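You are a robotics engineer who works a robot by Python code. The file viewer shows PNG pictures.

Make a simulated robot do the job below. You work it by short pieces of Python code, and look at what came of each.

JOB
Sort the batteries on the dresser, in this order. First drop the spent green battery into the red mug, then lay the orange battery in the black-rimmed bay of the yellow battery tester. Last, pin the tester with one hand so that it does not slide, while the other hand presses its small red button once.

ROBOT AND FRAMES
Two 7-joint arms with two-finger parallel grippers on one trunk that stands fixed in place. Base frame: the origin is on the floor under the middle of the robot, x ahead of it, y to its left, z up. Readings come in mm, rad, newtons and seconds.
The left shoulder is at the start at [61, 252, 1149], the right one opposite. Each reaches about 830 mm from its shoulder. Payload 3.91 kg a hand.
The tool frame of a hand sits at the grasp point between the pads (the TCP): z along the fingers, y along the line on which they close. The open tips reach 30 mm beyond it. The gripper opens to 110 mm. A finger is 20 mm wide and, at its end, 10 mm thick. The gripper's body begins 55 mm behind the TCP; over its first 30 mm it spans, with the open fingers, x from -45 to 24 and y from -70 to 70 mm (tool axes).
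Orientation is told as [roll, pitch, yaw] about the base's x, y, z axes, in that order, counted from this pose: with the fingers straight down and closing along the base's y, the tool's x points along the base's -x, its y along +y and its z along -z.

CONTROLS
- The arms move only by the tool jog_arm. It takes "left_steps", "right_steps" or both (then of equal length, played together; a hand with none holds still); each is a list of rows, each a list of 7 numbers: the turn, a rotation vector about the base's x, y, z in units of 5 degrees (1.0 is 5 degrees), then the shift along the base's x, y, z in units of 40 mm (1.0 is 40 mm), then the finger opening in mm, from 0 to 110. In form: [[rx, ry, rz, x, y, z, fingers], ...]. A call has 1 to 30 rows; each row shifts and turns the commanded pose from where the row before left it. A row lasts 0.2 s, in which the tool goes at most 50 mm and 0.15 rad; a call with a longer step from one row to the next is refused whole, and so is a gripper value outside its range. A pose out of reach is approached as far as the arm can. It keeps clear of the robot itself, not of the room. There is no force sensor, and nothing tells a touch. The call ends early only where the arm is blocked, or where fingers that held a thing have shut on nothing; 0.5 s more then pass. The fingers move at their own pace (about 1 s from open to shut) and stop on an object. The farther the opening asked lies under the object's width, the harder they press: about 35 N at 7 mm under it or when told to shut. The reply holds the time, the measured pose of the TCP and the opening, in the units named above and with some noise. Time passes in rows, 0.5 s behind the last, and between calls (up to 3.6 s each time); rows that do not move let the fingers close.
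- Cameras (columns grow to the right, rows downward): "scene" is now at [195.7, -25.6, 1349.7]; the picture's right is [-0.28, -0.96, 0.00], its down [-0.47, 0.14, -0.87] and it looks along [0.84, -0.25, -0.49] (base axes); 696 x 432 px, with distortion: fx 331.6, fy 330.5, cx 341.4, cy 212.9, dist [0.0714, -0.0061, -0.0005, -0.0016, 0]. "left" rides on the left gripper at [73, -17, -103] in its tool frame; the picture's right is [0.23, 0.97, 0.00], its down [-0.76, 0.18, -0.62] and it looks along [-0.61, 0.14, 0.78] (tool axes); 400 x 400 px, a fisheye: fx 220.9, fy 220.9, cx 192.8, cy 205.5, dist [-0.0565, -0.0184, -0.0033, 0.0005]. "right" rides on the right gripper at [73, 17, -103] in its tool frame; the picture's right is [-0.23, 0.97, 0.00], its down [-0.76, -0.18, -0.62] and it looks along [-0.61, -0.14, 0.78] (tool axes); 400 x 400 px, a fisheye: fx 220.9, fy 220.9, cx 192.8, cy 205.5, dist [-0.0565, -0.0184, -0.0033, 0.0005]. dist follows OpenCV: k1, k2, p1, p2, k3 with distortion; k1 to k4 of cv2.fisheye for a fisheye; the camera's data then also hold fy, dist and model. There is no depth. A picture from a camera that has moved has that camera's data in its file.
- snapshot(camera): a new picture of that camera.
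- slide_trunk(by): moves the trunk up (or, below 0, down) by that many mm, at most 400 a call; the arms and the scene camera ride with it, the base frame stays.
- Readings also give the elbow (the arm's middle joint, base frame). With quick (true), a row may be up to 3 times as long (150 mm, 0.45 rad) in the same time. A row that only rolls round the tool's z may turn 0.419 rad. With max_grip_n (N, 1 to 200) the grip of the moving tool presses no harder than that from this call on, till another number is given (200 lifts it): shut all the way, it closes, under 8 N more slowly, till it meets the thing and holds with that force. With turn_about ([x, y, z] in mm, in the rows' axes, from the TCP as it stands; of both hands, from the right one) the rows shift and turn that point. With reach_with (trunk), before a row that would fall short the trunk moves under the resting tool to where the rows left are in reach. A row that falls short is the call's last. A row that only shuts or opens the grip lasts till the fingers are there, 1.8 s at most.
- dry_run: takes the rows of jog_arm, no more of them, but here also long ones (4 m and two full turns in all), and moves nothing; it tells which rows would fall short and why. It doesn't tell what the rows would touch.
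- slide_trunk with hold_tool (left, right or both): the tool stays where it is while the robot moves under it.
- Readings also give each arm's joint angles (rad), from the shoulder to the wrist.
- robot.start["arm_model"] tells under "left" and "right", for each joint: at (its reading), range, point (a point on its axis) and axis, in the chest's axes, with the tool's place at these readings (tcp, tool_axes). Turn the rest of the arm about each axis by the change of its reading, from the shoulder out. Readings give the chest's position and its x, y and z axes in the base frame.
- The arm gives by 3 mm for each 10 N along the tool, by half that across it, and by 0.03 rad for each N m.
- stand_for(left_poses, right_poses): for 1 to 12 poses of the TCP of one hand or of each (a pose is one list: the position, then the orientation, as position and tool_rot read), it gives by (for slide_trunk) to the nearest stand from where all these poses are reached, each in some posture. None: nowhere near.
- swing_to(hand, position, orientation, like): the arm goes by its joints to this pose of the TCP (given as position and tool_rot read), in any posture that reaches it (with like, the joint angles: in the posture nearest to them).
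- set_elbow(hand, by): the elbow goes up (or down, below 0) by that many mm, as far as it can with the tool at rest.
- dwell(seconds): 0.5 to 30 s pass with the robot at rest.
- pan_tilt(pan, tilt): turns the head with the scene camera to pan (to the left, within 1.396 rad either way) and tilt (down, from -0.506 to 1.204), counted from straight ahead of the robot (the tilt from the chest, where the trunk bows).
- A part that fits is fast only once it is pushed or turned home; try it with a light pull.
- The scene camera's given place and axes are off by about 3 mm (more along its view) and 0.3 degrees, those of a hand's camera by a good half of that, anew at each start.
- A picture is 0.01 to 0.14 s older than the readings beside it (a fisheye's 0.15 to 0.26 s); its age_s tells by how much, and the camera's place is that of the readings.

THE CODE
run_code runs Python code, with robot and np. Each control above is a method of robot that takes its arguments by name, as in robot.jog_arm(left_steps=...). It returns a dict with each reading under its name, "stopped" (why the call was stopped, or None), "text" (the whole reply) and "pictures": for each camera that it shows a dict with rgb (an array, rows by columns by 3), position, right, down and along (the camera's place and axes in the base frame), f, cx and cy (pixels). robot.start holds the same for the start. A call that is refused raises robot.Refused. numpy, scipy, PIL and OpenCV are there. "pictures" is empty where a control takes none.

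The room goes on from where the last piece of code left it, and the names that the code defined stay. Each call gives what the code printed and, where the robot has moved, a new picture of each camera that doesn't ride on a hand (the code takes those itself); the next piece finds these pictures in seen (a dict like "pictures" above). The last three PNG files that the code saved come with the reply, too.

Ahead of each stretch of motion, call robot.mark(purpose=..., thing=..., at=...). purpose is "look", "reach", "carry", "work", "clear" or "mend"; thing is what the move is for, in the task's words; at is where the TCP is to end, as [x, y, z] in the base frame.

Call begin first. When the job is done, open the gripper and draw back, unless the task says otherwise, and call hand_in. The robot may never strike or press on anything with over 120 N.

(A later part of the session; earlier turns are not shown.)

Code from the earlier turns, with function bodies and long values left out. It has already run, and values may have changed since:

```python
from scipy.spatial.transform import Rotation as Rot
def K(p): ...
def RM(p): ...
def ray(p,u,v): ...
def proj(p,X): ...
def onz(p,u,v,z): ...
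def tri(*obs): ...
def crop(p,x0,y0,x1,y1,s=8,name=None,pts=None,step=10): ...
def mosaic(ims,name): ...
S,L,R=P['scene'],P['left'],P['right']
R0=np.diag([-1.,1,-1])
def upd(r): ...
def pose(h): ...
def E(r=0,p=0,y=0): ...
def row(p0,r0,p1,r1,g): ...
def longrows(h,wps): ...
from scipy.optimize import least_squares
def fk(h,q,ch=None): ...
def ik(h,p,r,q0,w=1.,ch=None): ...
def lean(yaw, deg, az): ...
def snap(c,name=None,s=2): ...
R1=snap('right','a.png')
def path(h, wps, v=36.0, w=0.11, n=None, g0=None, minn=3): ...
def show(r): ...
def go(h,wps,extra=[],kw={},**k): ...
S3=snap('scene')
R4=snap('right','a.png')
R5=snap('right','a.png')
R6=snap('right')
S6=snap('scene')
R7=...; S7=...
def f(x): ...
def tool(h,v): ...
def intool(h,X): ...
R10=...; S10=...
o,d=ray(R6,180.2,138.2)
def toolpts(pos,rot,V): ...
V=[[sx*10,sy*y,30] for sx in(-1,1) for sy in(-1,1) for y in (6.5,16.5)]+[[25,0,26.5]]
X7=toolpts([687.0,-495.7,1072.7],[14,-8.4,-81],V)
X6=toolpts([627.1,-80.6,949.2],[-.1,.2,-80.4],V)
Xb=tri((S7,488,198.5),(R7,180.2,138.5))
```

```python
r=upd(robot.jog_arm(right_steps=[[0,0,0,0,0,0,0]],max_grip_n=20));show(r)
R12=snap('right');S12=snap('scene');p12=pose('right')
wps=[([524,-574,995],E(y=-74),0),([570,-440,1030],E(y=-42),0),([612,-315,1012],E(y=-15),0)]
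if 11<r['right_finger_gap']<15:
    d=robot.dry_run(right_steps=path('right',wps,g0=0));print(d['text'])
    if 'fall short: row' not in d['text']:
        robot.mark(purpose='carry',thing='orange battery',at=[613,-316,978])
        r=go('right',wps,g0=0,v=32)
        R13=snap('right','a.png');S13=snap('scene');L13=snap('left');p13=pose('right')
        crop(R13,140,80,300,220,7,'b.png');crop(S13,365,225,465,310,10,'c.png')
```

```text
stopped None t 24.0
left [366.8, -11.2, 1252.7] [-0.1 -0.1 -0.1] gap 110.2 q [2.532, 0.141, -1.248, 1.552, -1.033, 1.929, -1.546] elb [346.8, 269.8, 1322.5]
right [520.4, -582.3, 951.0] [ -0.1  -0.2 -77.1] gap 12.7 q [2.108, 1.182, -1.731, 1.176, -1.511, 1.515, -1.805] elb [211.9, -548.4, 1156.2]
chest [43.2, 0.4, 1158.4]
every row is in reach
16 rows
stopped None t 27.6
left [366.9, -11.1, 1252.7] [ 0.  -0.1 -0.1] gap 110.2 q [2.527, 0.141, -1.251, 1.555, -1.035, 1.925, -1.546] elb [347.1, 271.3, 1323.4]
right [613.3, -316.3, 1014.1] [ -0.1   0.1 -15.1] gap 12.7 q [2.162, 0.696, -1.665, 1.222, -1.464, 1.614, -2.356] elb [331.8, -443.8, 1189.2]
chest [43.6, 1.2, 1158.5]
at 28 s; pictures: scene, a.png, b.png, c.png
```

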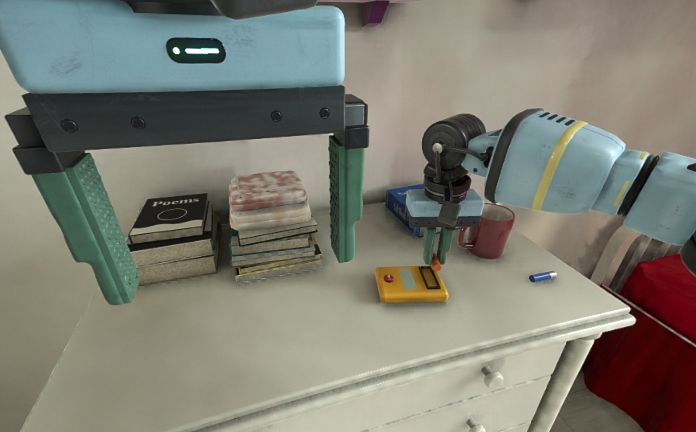

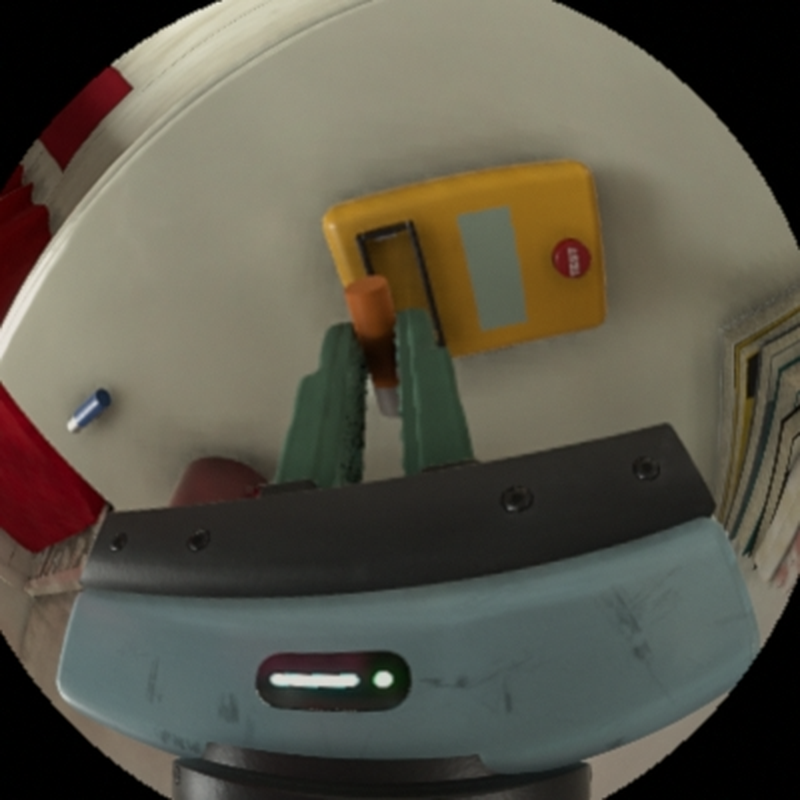

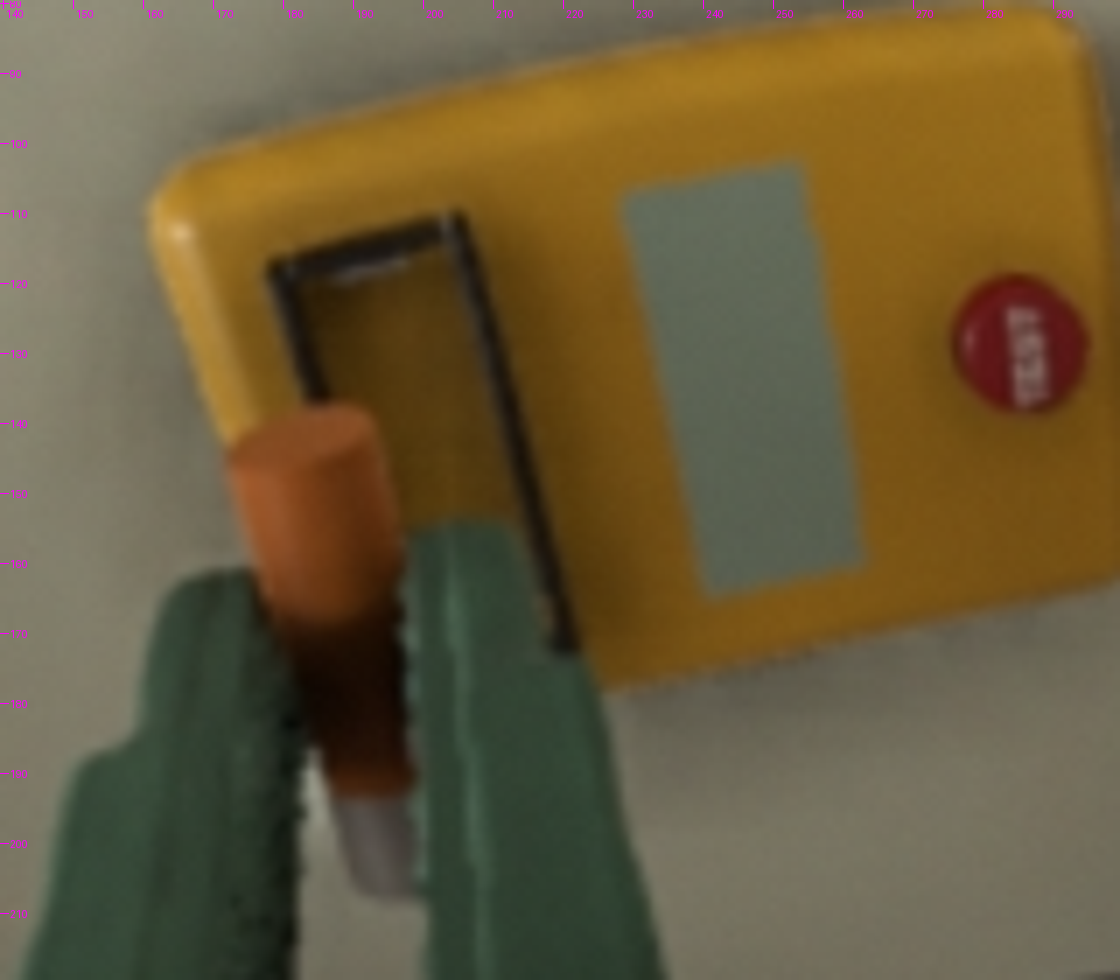

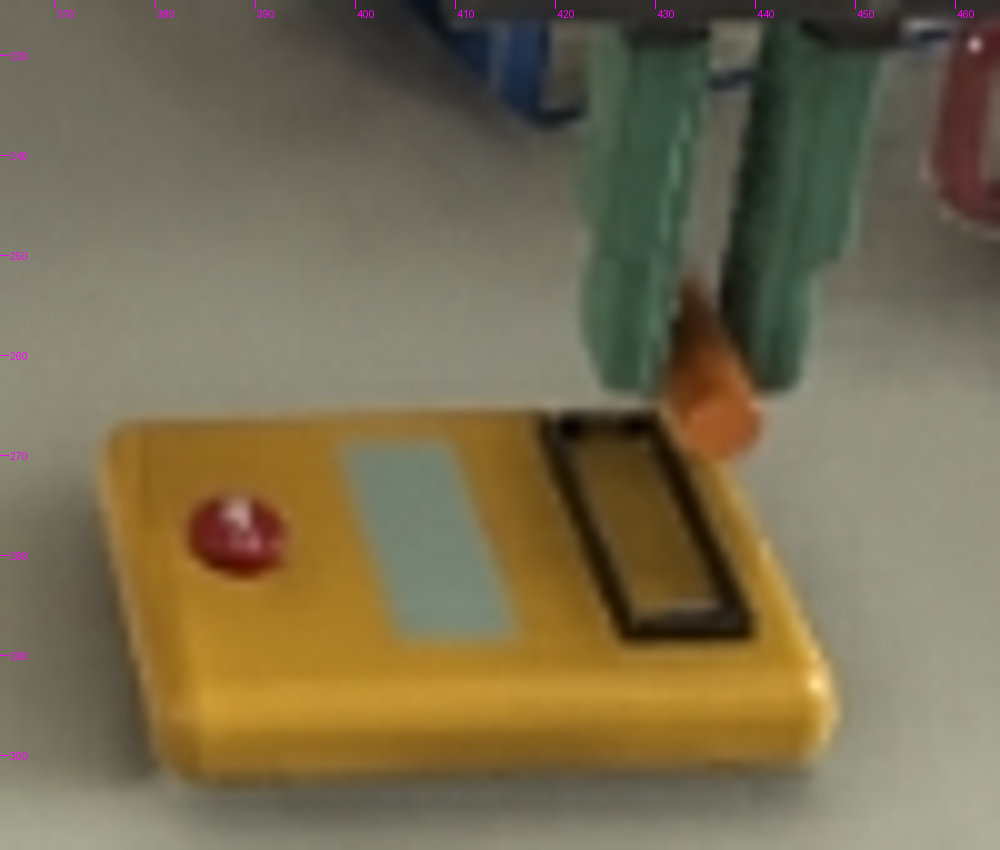

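```python
def adj(p,x):
    q=dict(p);M=RM(p);M2=M@Rot.from_rotvec(np.radians(x[:3])).as_matrix()
    q['right'],q['down'],q['along']=M2.T;q['position']=p['position']+M@x[3:6];return q
W={'dnr':[('r',R13,228,107.3),('s',S13,416.5,288.5)],
'dnl':[('r',R13,254,102.5),('s',S13,404.5,288.8)],
'dfl':[('r',R13,263.3,160),('s',S13,398,268.8)],
'dfr':[('r',R13,240.3,165.5),('s',S13,409.3,268.3)],
'btn':[('r',R13,286,129.5),('s',S13,388.2,277.3),('r',R,260,225.5)],
'bnl':[('r',R13,204.5,111.8),('s',S13,427.4,287),('r',R,239.7,218),('l',L,59.7,173)],
'bnr':[('r',R13,179.5,118.5),('s',S13,438.8,286.7),('r',R,231.5,218),('l',L,53.3,171)],
'g1n':[('s',S,250.5,330.5),('l',L,179,192.3),('r',R1,192.5,114.2)],
'g1b':[('s',S,273.3,324.5),('l',L,164,190.8),('r',R1,200.8,149.8)],
'g2n':[('s',S3,288.7,310),('r',R4,183,125.3),('r',R5,182.8,136.7)],
'on':[('s',S,582.5,296),('r',R,139,210),('r',R7,46,189.7),('r',R10,185,121.8)],
'bn':[('s',S,531.7,277.7),('r',R,162,224),('r',R7,72.3,148),('l',L,11.3,159),('r',R10,267.5,68.7)]}
P7=(np.array([687.0,-495.7,1072.7]),E(14,-8.4,-81));P6=(np.array([627.1,-80.6,949.2]),E(-.1,.2,-80.4))
T={'gh':[('r',R7,P7,180.2,138.5),('s',S7,P7,488,198.5),('s',S6,P6,289.5,310.5),('r',R6,P6,180.2,138.2)],
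'oh':[('r',R13,p13,182.3,142),('s',S13,p13,436.4,266.8)]}
names=list(W)
def unpack(x): return dict(s=x[:6],r=x[6:12],l=x[12:18]),x[18:18+3*len(names)].reshape(-1,3),x[-4:].reshape(2,2)
def res(x):
    c,X,H=unpack(x);o=[]
    for n,Xi in zip(names,X):
        for k,p,u,v in W[n]: o+=list((proj(adj(p,c[k]),Xi)[0]-[u,v])/.6)
    for n,h in zip(T,H):
        for k,p,(pp,rr),u,v in T[n]: o+=list((proj(adj(p,c[k]),pp+rr.apply(np.array([h[0],0,h[1]])@R0))[0]-[u,v])/.5)
    o+=list(c['s']/[.3,.3,.3,3,3,4])+list(c['r']/[.2,.2,.2,1.8,1.8,2.5])+list(c['l']/[.2,.2,.2,1.8,1.8,2.5])
    return np.array(o)
x0=np.r_[np.zeros(18),np.concatenate([tri(*[(p,u,v) for k,p,u,v in W[n]])[0] for n in names]),25,25,25,25]
s=least_squares(res,x0);CAL,X,H=unpack(s.x);print(CAL,np.sqrt(np.mean(s.fun**2)),abs(s.fun).max())
for n,Xi in zip(names,X): print(n,Xi.round(1))
print(H)
Ra,Sa=adj(R13,CAL['r']),adj(S13,CAL['s']);zr=X[5:7,2].mean()
for n,p,uv in [('fl R',Ra,(220.3,171.5)),('fl S',Sa,(418.8,266.2)),('fr S',Sa,(429.5,266)),('nl S',Sa,(427.4,287)),('nr S',Sa,(438.8,286.7)),('nl R',Ra,(204.5,111.8)),('nr R',Ra,(179.5,118.5))]: print(n,onz(p,*uv,zr).round(1))
```

```text
{'s': array([ 0.261,  0.061,  0.508, -4.405, -1.836,  1.358]), 'r': array([-0.163,  0.588, -0.058, -0.238, -0.095, -5.086]), 'l': array([-0.237,  0.053,  0.316,  0.088,  1.355,  3.382])} 1.2967087192690245 4.592471953317727
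dnr [ 590.4 -272.   950.6]
dnl [ 594.6 -251.2  951.7]
dfl [ 645.  -262.7  954.6]
dfr [ 641.2 -283.6  954.2]
btn [ 625.4 -234.5  955.6]
bnl [ 585.4 -290.4  952.3]
bnr [ 581.7 -310.6  950.8]
g1n [602.6   9.7 926.5]
g1b [604.8 -27.  927.5]
g2n [624.7 -51.4 928.4]
on [ 515.2 -558.3  925.5]
bn [ 578.3 -511.   926.3]
[[30.275 18.401]
 [25.491 26.19 ]]
fl R [ 640.7 -301.8  951.6]
fl S [ 643.  -306.1  951.6]
fr S [ 637.7 -325.8  951.6]
nl S [ 586.4 -292.3  951.6]
nr S [ 581.4 -311.7  951.6]
nl R [ 585.8 -289.9  951.6]
nr R [ 581.7 -309.6  951.6]
at 28 s; pictures: none, as the robot has not moved
```

```python
r=robot.snapshot(camera='right');print(r['text'],r.keys());R14=r['pictures']['right'];S14=snap('scene');L14=snap('left')
for p in (R13,R14,S13,S14): print(p['position'],p['along'],p['right'],p['age_s'])
mosaic([crop(R13,160,90,300,220,5),crop(R14,160,90,300,220,5)],'a.png')
crop(L14,20,140,110,230,9,'b.png')
i=0
for n in names:
    for k,p,u,v in W[n]: print(n,k,(s.fun[i:i+2]*.6).round(1),end='; ');i+=2
    print()
print(s.fun[i:i+12]*.5)
```

```text
taken dict_keys(['stopped', 'text', 'taken', 'pictures'])
[ 547.  -280.2 1115.6] [ 0.547 -0.297 -0.783] [ 0.475  0.88  -0.003] 0.249
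[ 547.  -280.2 1115.6] [ 0.547 -0.297 -0.783] [ 0.475  0.88  -0.003] 0.249
[ 195.3  -25.4 1351. ] [ 0.837 -0.245 -0.49 ] [-0.281 -0.96   0.   ] 0.025
[ 195.3  -25.4 1351. ] [ 0.837 -0.245 -0.49 ] [-0.281 -0.96   0.   ] 0.025
dnr r [-0.4 -0.1]; dnr s [-0.7 -0.3]; 
dnl r [-0.3 -0.1]; dnl s [-0.6 -0.4]; 
dfl r [-0.2 -0.1]; dfl s [-0.4 -0.4]; 
dfr r [-0.4 -0.2]; dfr s [-0.7 -0.5]; 
btn r [-0.5 -0. ]; btn s [-0.2  0.1]; btn r [1.2 0.7]; 
bnl r [-0.8  0.1]; bnl s [-0.6  0.2]; bnl r [1.1 0.7]; bnl l [0.6 0.1]; 
bnr r [-1.   0.3]; bnr s [-0.7  0.3]; bnr r [1.8 0.7]; bnr l [ 0.9 -0.5]; 
g1n s [ 1.3 -0.3]; g1n l [-0.3  0.8]; g1n r [-0.5 -0.9]; 
g1b s [ 1.7 -1.3]; g1b l [-0.7  0.5]; g1b r [-0.9 -1.5]; 
g2n s [-0.5  0.5]; g2n r [-0.2 -1.1]; g2n r [0.3 1.2]; 
on s [ 0.9 -0. ]; on r [-0.1  0.2]; on r [-0.6 -0.8]; on r [0.5 0.1]; 
bn s [ 0.3 -0. ]; bn r [-0.1  0. ]; bn r [-0.2 -0.4]; bn l [-0.3 -0.6]; bn r [0.3 0.1]; 
[-0.484 -0.637 -0.532 -0.1   -1.545  0.228  2.296  0.908 -0.413  0.647  1.84   1.166]
at 28 s; pictures: a.png, b.png
```

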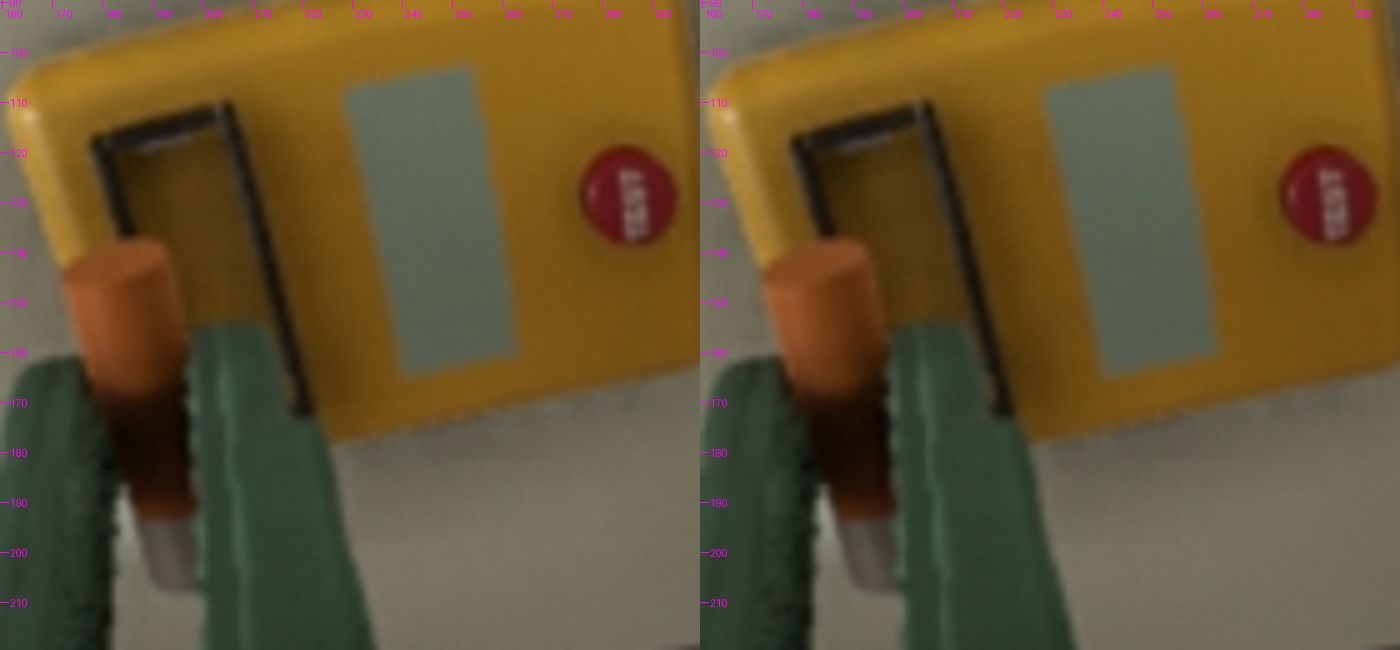

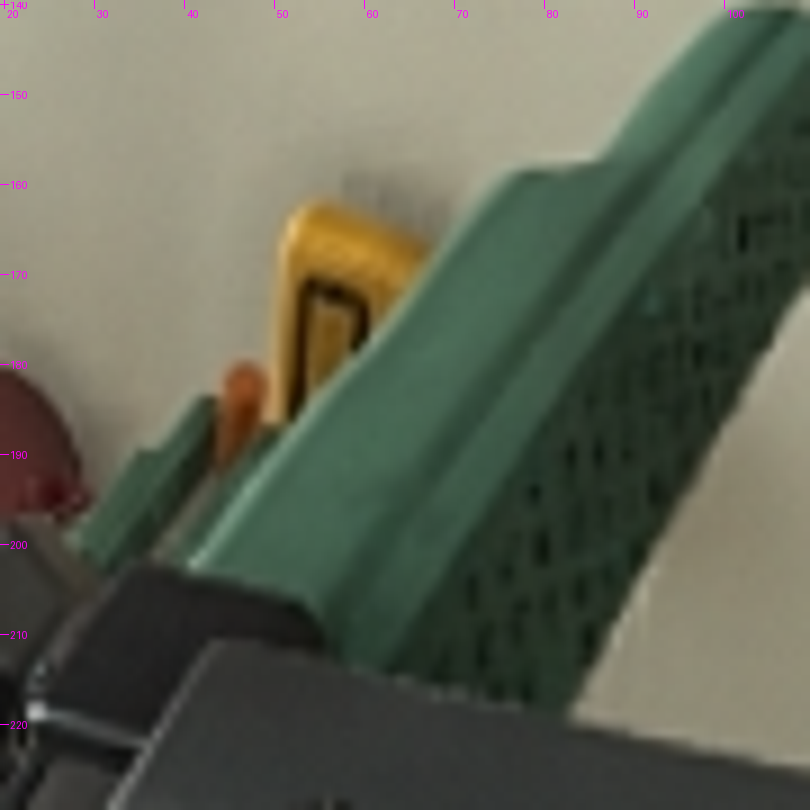

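```python
r=upd(robot.dwell(seconds=0.5));show(r)
R14=snap('right');S14=snap('scene');L14=snap('left');p14=pose('right')
crop(R14,140,80,310,220,7,'b.png');crop(S14,365,225,465,310,10,'c.png')
```

```text
stopped None t 28.1
left [366.8, -11.2, 1252.7] [-0.1 -0.1 -0.1] gap 110.2 q [2.527, 0.141, -1.251, 1.555, -1.035, 1.925, -1.546] elb [347.1, 271.3, 1323.4]
right [613.1, -316.5, 1014.2] [ -0.1   0.2 -15.1] gap 12.7 q [2.162, 0.698, -1.665, 1.222, -1.464, 1.614, -2.356] elb [331.8, -443.8, 1189.2]
chest [43.5, 1.1, 1158.5]
at 28 s; pictures: scene, b.png, c.png
```

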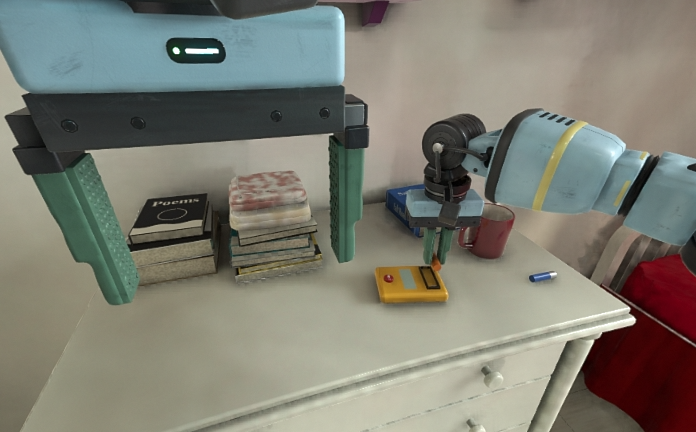

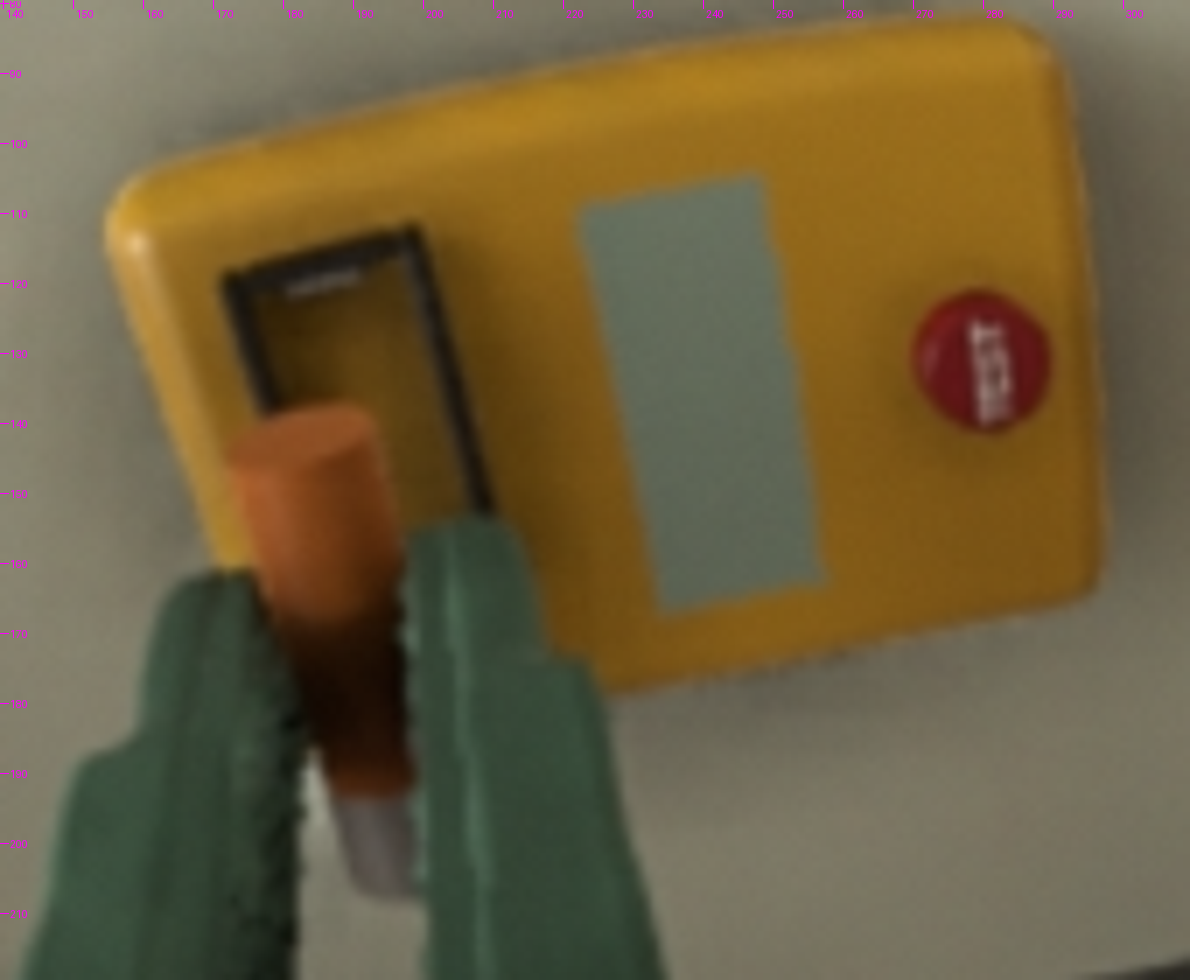

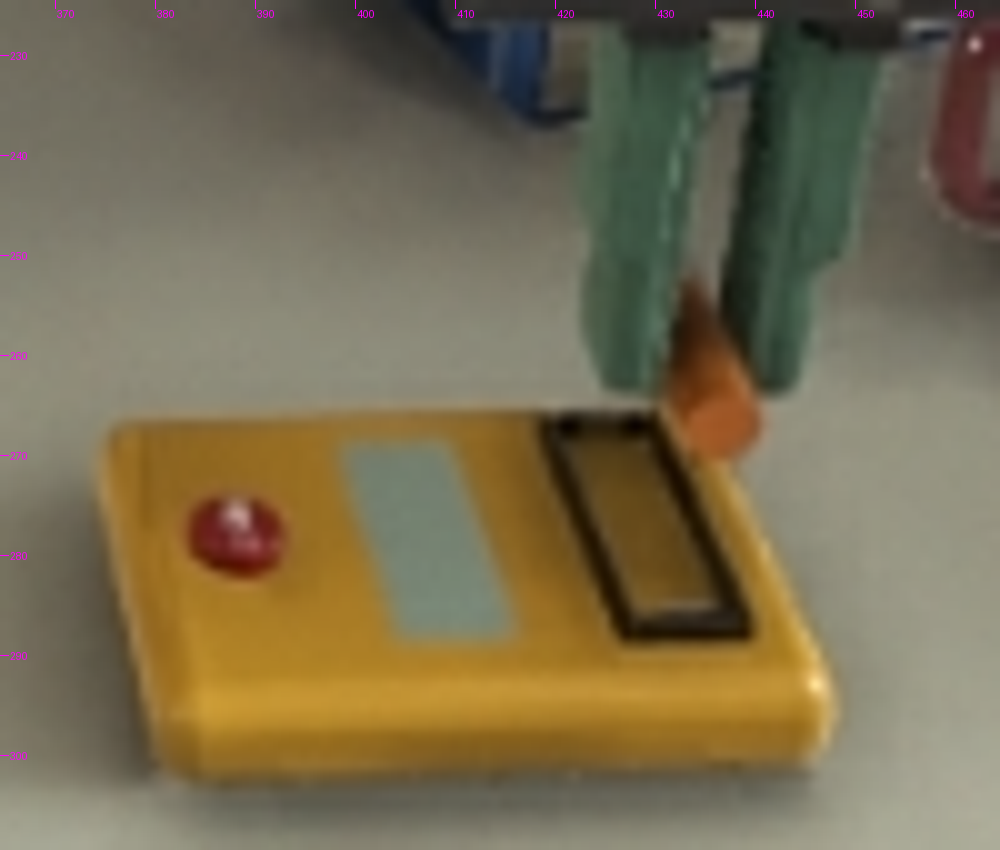

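```python
W={'dnr':[('r',R14,221.7,109),('s',S14,416.5,288.5)],
'dnl':[('r',R14,248.3,104.2),('s',S14,404.5,288.8)],
'dfl':[('r',R14,257.7,162.3),('s',S14,398,268.8)],
'dfr':[('r',R14,234.3,167.8),('s',S14,409.3,268.3)],
'btn':[('r',R14,280.5,131.3),('s',S14,388.2,277.3),('r',R,260,225.5)],
'bnl':[('r',R14,198,113.5),('s',S14,427.4,287),('r',R,239.7,218),('l',L,59.7,173)],
'bnr':[('r',R14,172.7,120),('s',S14,438.8,286.7),('r',R,231.5,218),('l',L,53.3,171)],
'g1n':[('s',S,250.5,330.5),('l',L,179,192.3),('r',R1,192.5,114.2)],
'g1b':[('s',S,273.3,324.5),('l',L,164,190.8),('r',R1,200.8,149.8)],
'on':[('s',S,582.5,296),('r',R,139,210)],
'bn':[('s',S,531.7,277.7),('r',R,162,224),('l',L,11.3,159)]}
T={'gh':[('r',R7,P7,180.2,138.5),('s',S7,P7,488,198.5),('s',S6,P6,289.5,310.5),('r',R6,P6,180.2,138.2)],
'oh':[('r',R14,p14,182.3,142),('s',S14,p14,436.4,266.8),('l',L14,p14,46.5,182)]}
names=list(W)
x0=np.r_[np.zeros(18),np.concatenate([tri(*[(p,u,v) for k,p,u,v in W[n]])[0] for n in names]),25,25,25,25]
s=least_squares(res,x0);CAL,X,H=unpack(s.x);print(CAL,np.sqrt(np.mean(s.fun**2)),abs(s.fun).max())
for n,Xi,X0 in zip(names,X,x0[18:-4].reshape(-1,3)): print(n,Xi.round(1),X0)
print(H);print(s.fun[-32:-18]*.5)
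Ra,Sa=adj(R14,CAL['r']),adj(S14,CAL['s']);zr=X[5:7,2].mean()
for n,p,uv in [('ml R',Ra,(208.3,151)),('fl S',Sa,(418.8,266.2)),('fr S',Sa,(429.5,266)),('nl S',Sa,(427.4,287)),('nr S',Sa,(438.8,286.7)),('nl R',Ra,(198,113.5)),('nr R',Ra,(172.7,120)),('contact',Ra,(185.7,120.7))]: print(n,onz(p,*uv,zr).round(1))
```

```text
{'s': array([ 0.258, -0.035,  0.425, -0.564, -1.615,  4.312]), 'r': array([-0.209,  0.178, -0.057,  1.446,  1.381, -1.719]), 'l': array([-0.184, -0.047,  0.219, -1.362,  1.008,  5.285])} 1.0432045724242833 4.442285995498253
dnr [ 593.7 -278.1  946.4] [ 592.1 -280.3  941.9]
dnl [ 598.4 -256.9  947.3] [ 596.7 -258.9  942.8]
dfl [ 651.1 -269.3  948.4] [ 649.9 -271.3  943.8]
dfr [ 647.2 -290.9  947.7] [ 646.  -293.1  943.1]
btn [ 630.1 -240.2  950.7] [ 629.5 -242.5  944.9]
bnl [ 588.1 -296.3  949.1] [ 586.9 -299.   944.9]
bnr [ 583.7 -316.5  948.7] [ 583.3 -320.2  943.7]
g1n [602.5   6.5 926.1] [600.3   7.6 920.1]
g1b [604.5 -30.  927.2] [602.2 -29.  921.7]
on [ 518.6 -561.9  923. ] [ 512.6 -562.3  924.4]
bn [ 581.7 -515.   924. ] [ 579.1 -517.8  922.8]
[[26.995 19.715]
 [23.223 25.303]]
[-0.562 -0.637 -0.04  -0.142 -1.737  0.433  2.221  0.908 -1.099  0.44   0.435  0.257  1.403  0.059]
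ml R [ 621.5 -304.1  948.9]
fl S [ 646.  -310.5  948.9]
fr S [ 640.7 -330.3  948.9]
nl S [ 589.2 -296.8  948.9]
nr S [ 584.3 -316.3  948.9]
nl R [ 588.2 -296.3  948.9]
nr R [ 583.5 -316.3  948.9]
contact [ 589.  -307.7  948.9]
at 28 s; pictures: none, as the robot has not moved
```

```python
Z=lambda g,n=1:[[0,0,0,0,0,0,g]]*n
r=go('right',[([613,-313.8,986],E(y=-13.6),0)],g0=0,v=12)
upd(robot.dwell(seconds=0.5));print(pose('right')[0])
R15=snap('right');S15=snap('scene');L15=snap('left');p15=pose('right')
crop(R15,135,90,325,230,7,'b.png');mosaic([crop(S15,400,245,460,310,12),crop(L15,30,155,75,205,14)],'c.png')
```

```text
4 rows
stopped None t 29.3
left [366.8, -11.3, 1252.8] [-0.1 -0.1 -0.1] gap 110.2 q [2.531, 0.141, -1.25, 1.552, -1.035, 1.927, -1.546] elb [345.7, 270.7, 1321.4]
right [612.9, -313.1, 984.3] [ -0.1   0.1 -13.7] gap 12.7 q [2.142, 0.696, -1.709, 1.236, -1.463, 1.55, -2.37] elb [332.6, -440.5, 1177.1]
chest [43.3, 0.0, 1157.4]
[ 612.5 -312.9  984.7]
at 30 s; pictures: scene, b.png, c.png
```

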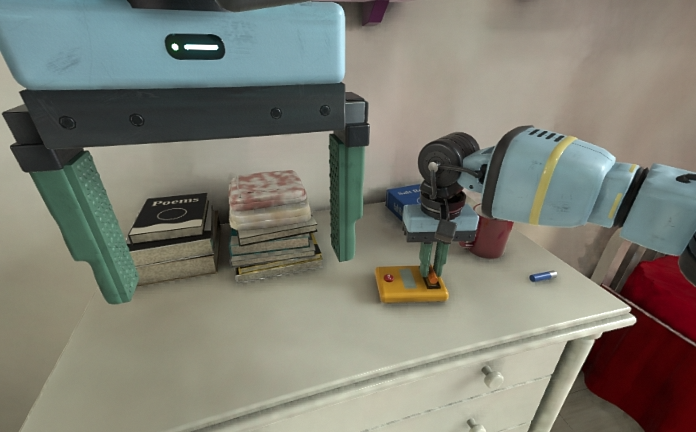

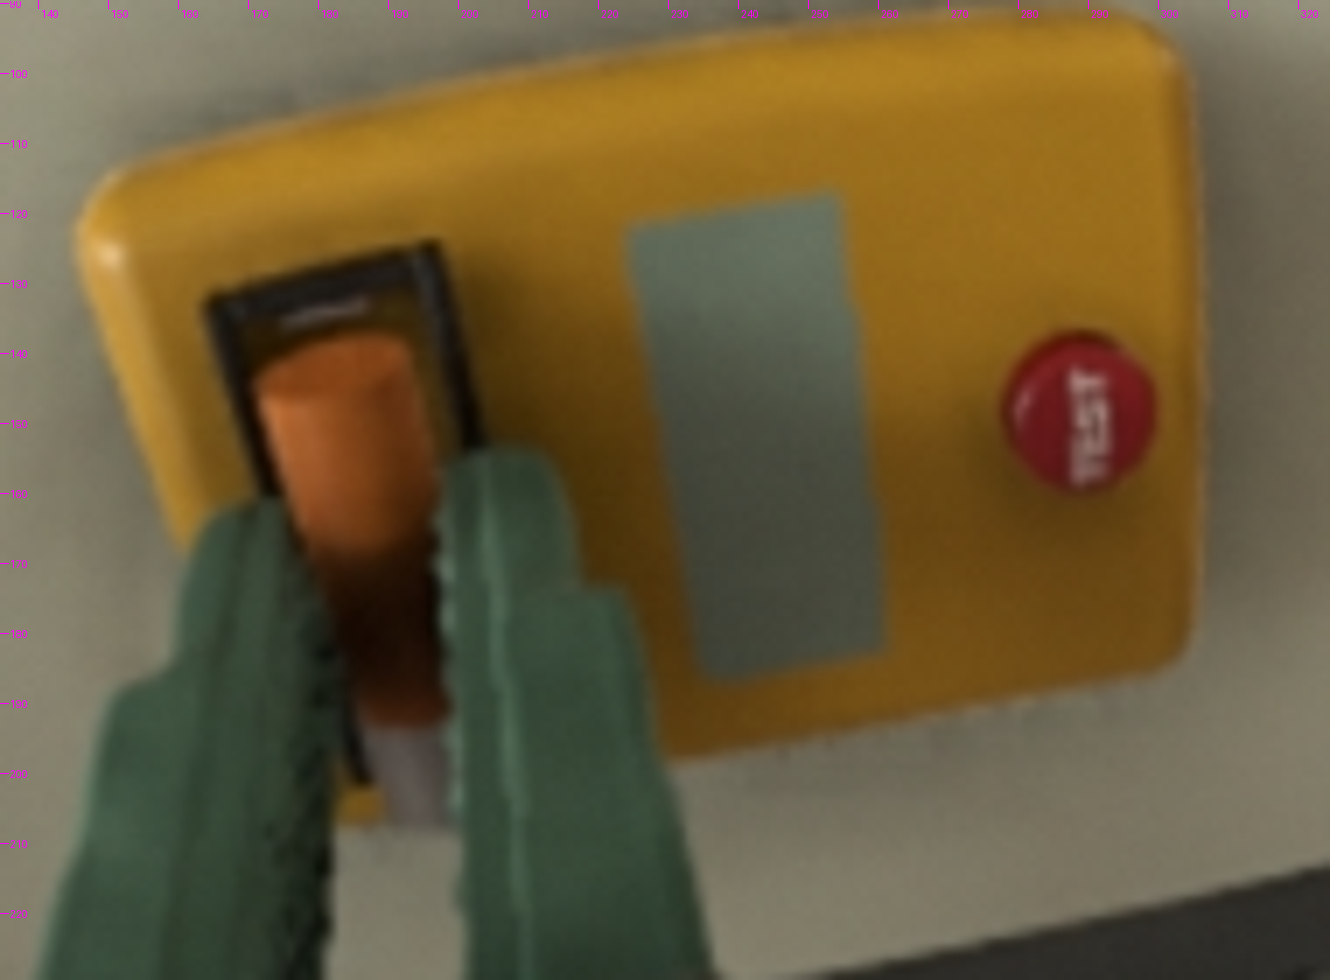

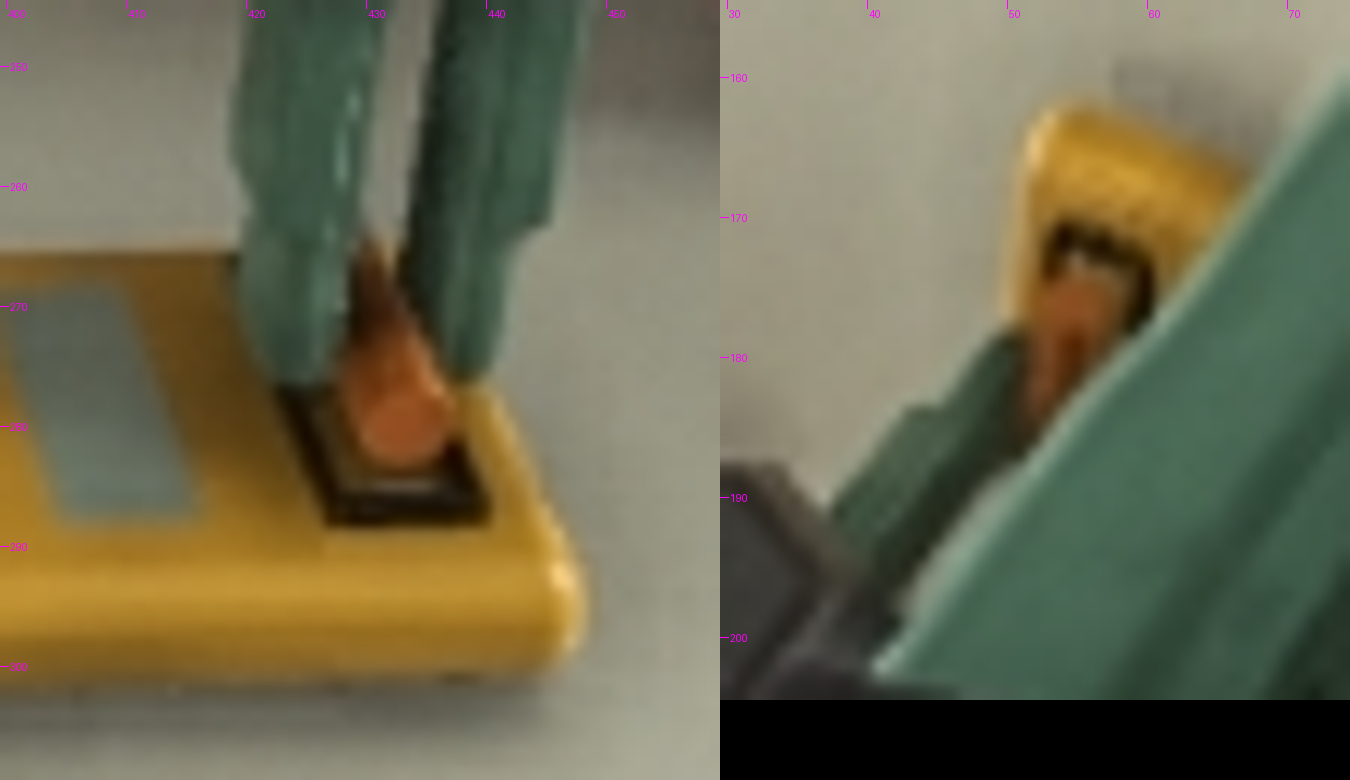

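```python
for n,uv in dict(dnr=(223.8,122),dnl=(254.5,117),dfl=(261.3,182),dfr=(234.6,187.5),btn=(289.5,149),bnl=(195.5,126.8),bnr=(166.3,134)).items(): W[n].append(('r',R15,*uv))
T['oh']+=[('r',R15,p15,182.3,142),('s',S15,p15,433,280),('l',L15,p15,55.2,176)]
T['gh']=T['gh'][:2]
s=least_squares(res,s.x);CAL,X,H=unpack(s.x);print(CAL,np.sqrt(np.mean(s.fun**2)),abs(s.fun).max())
for n,Xi in zip(names,X): print(n,Xi.round(1),intool('right',Xi).round(1))
print(H)
Ra,Sa=adj(R15,CAL['r']),adj(S14,CAL['s']);zr=X[5:7,2].mean()
for n,p,uv in [('fr R',Ra,(186,200.7)),('fl S',Sa,(418.8,266.2)),('fr S',Sa,(429.5,266)),('ml',Ra,(202.3,152)),('mr',Ra,(173.3,159))]: q=onz(p,*uv,zr);print(n,q.round(1),intool('right',q).round(1))
q=onz(Ra,181,134.7,zr-1);print('contact',intool('right',q))
zb=p15[0][2]-H[1,1]
print('bat neg',intool('right',onz(Ra,182.3,142,zb)),'pos top',intool('right',onz(Ra,195,208,zb+7)),'neg top',intool('right',onz(Ra,182,146.5,zb+7)))
zt=X[:4,2].mean()
for uv in [(145,123),(153,113),(220,98),(293,91),(304,100),(307,150),(304,182),(298,186),(232,198.5),(185,207.5),(160,168)]: q=onz(Ra,*uv,zt-4);print(uv,q.round(1),intool('right',q).round(1))
print('btn dia',np.linalg.norm(onz(Ra,278,149,950)-onz(Ra,300,148,950)))
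```

```text
{'s': array([ 0.199, -0.052, -0.007,  0.565, -1.92 ,  4.977]), 'r': array([-0.425,  0.267, -0.089,  0.015,  0.38 , -2.467]), 'l': array([-0.091, -0.107,  0.05 , -1.514,  0.691,  3.305])} 0.7090930994960861 2.99113982108139
dnr [ 592.3 -278.9  948.8] [27.6 28.2 35.9]
dnl [ 597.  -258.1  949.3] [28.  49.6 35.4]
dfl [ 649.  -270.3  949.9] [-25.5  50.1  34.7]
dfr [ 644.9 -291.6  949.6] [-26.6  28.4  35.1]
btn [ 628.3 -241.4  952.6] [ 1.5 73.2 32. ]
bnl [ 586.6 -296.9  951.8] [28.9  9.4 32.9]
bnr [ 582.3 -316.7  951.3] [ 28.4 -10.8  33.4]
g1n [601.6   5.9 924.4] [ 86.  307.2  60.2]
g1b [603.7 -30.9 925.5] [ 75.2 271.9  59.1]
on [ 517.8 -561.2  927.6] [  33.2 -263.6   57.5]
bn [ 580.3 -514.4  928.1] [ -16.6 -203.4   56.8]
[[28.907 15.817]
 [25.091 21.535]]
fr R [ 637.9 -330.7  951.6] [-29.  -11.2  33.1]
fl S [ 643.8 -310.7  951.6] [-29.9   9.5  33.1]
fr S [ 638.8 -330.6  951.6] [-29.8 -10.9  33.1]
ml [ 605.5 -301.1  951.6] [ 9.5  9.8 33.1]
mr [ 601.3 -321.5  951.6] [  8.8 -11.   33.2]
contact [24.93  -1.321 34.177]
bat neg [24.389 -0.033 21.584] pos top [-22.838  -2.74   14.492] neg top [24.33   0.063 14.584]
(145, 123) [ 569.7 -327.   945.4] [ 38.2 -23.8  39.4]
(153, 113) [ 566.2 -318.4  945.4] [ 43.6 -16.3  39.4]
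(220, 98) [ 576.8 -274.2  945.4] [43.7 29.2 39.4]
(293, 91) [ 589.5 -222.8  945.4] [43.6 82.1 39.3]
(304, 100) [ 598.5 -216.2  945.4] [36.4 90.7 39.3]
(307, 150) [ 639.4 -224.7  945.4] [-5.3 92.1 39.2]
(304, 182) [ 668.8 -233.4  945.4] [-36.   90.6  39.1]
(298, 186) [ 670.5 -239.8  945.4] [-39.1  84.8  39.1]
(232, 198.5) [ 657.  -297.9  945.4] [-39.8  25.1  39.2]
(185, 207.5) [ 648.1 -337.1  945.4] [-40.4 -15.1  39.2]
(160, 168) [ 605.8 -336.1  945.4] [  1.  -24.1  39.3]
btn dia 18.6436360500207
at 30 s; pictures: none, as the robot has not moved
```

```python
robot.mark(purpose='carry',thing='orange battery',at=[613,-313.7,981])
dv=np.array([0.4,-0.8,-3.5])/40/2
r=upd(robot.jog_arm(right_steps=[[0,0,0,*dv,0]]*2));show(r)
R16=snap('right');S16=snap('scene')
robot.mark(purpose='clear',thing='orange battery',at=[613,-313.7,981])
r=upd(robot.jog_arm(right_steps=Z(21)));show(r)
R17=snap('right');S17=snap('scene');p17=pose('right')
mosaic([crop(R16,140,110,230,220,7),crop(R17,140,110,230,220,7)],'b.png');mosaic([crop(S16,400,245,460,310,10),crop(S17,400,245,460,310,10)],'c.png')
```

```text
stopped None t 30.5
left [366.5, -11.2, 1252.8] [-0.1 -0.1 -0.1] gap 110.2 q [2.531, 0.141, -1.25, 1.552, -1.035, 1.927, -1.546] elb [345.7, 270.7, 1321.4]
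right [612.6, -312.5, 982.2] [ -0.1  -0.1 -13.6] gap 12.7 q [2.136, 0.698, -1.709, 1.237, -1.466, 1.543, -2.37] elb [334.8, -443.2, 1179.6]
chest [43.1, 0.1, 1157.5]
stopped None t 31.0
left [366.9, -11.3, 1252.6] [ 0.  -0.1 -0.1] gap 110.2 q [2.531, 0.141, -1.25, 1.552, -1.035, 1.927, -1.546] elb [345.7, 270.7, 1321.4]
right [613.2, -313.3, 980.4] [ -0.1  -0.1 -13.6] gap 20.8 q [2.136, 0.698, -1.71, 1.239, -1.468, 1.541, -2.368] elb [331.7, -443.8, 1178.1]
chest [43.4, 0.0, 1157.4]
at 31 s; pictures: scene, b.png, c.png
```

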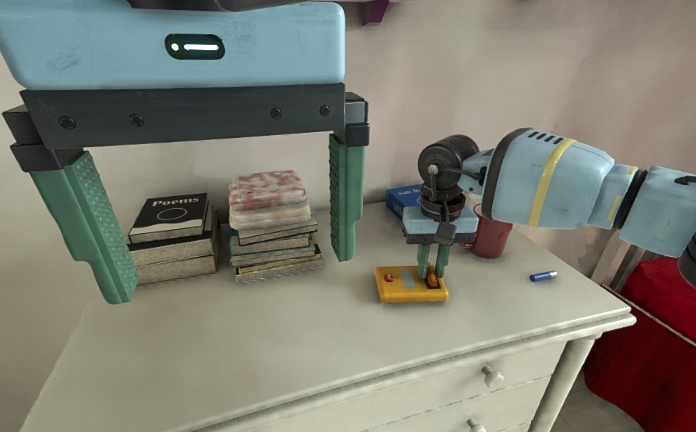

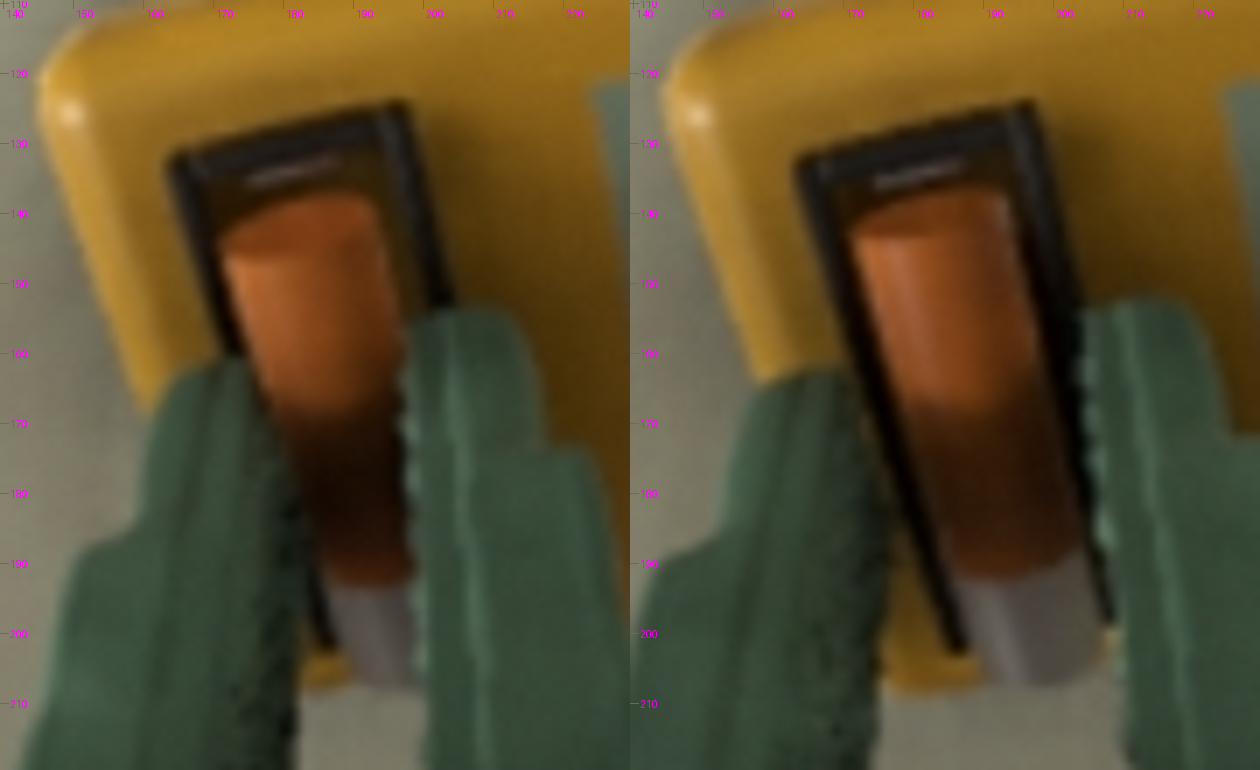

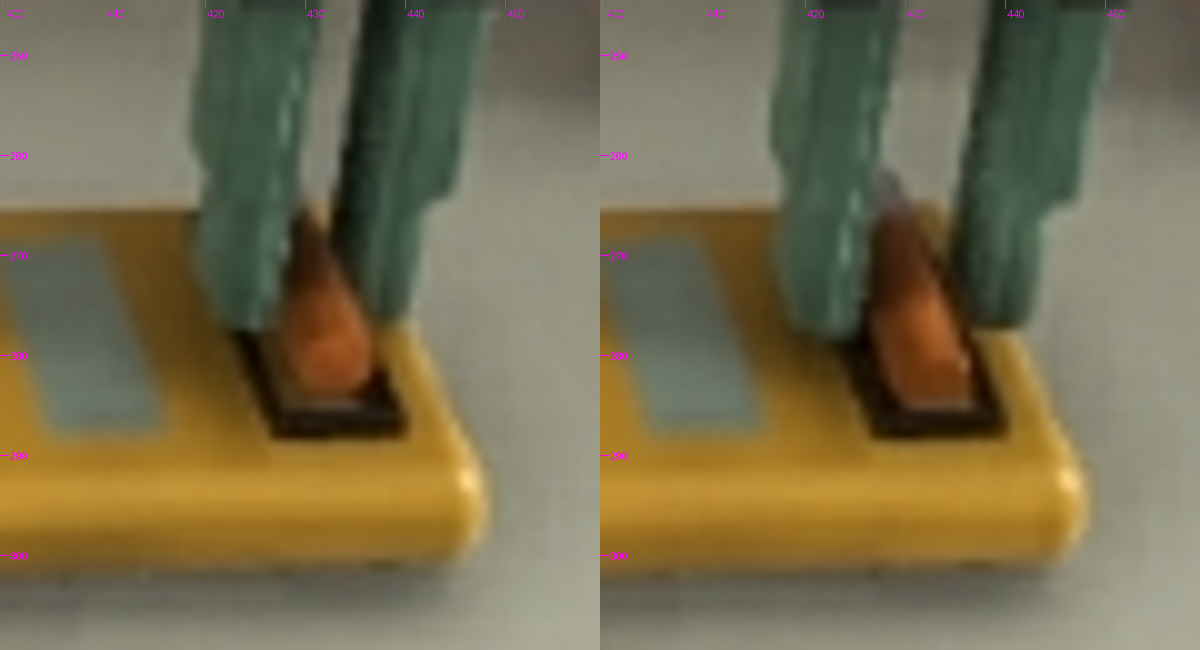

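```python
r=upd(robot.dwell(seconds=0.5));show(r)
R18=snap('right');S18=snap('scene');L18=snap('left');p18=pose('right')
mosaic([crop(R16,150,115,220,220,9),crop(R18,150,115,220,220,9)],'b.png');mosaic([crop(S18,410,250,450,300,16),crop(L18,40,160,70,200,20)],'c.png')
```

```text
stopped None t 31.5
left [366.8, -11.2, 1252.8] [-0.1 -0.1 -0.1] gap 110.2 q [2.531, 0.141, -1.25, 1.552, -1.035, 1.927, -1.546] elb [345.7, 270.7, 1321.4]
right [613.2, -313.2, 980.6] [ -0.1  -0.1 -13.6] gap 20.8 q [2.136, 0.698, -1.709, 1.239, -1.468, 1.541, -2.368] elb [331.7, -443.8, 1178.1]
chest [43.3, 0.0, 1157.4]
at 32 s; pictures: scene, b.png, c.png
```

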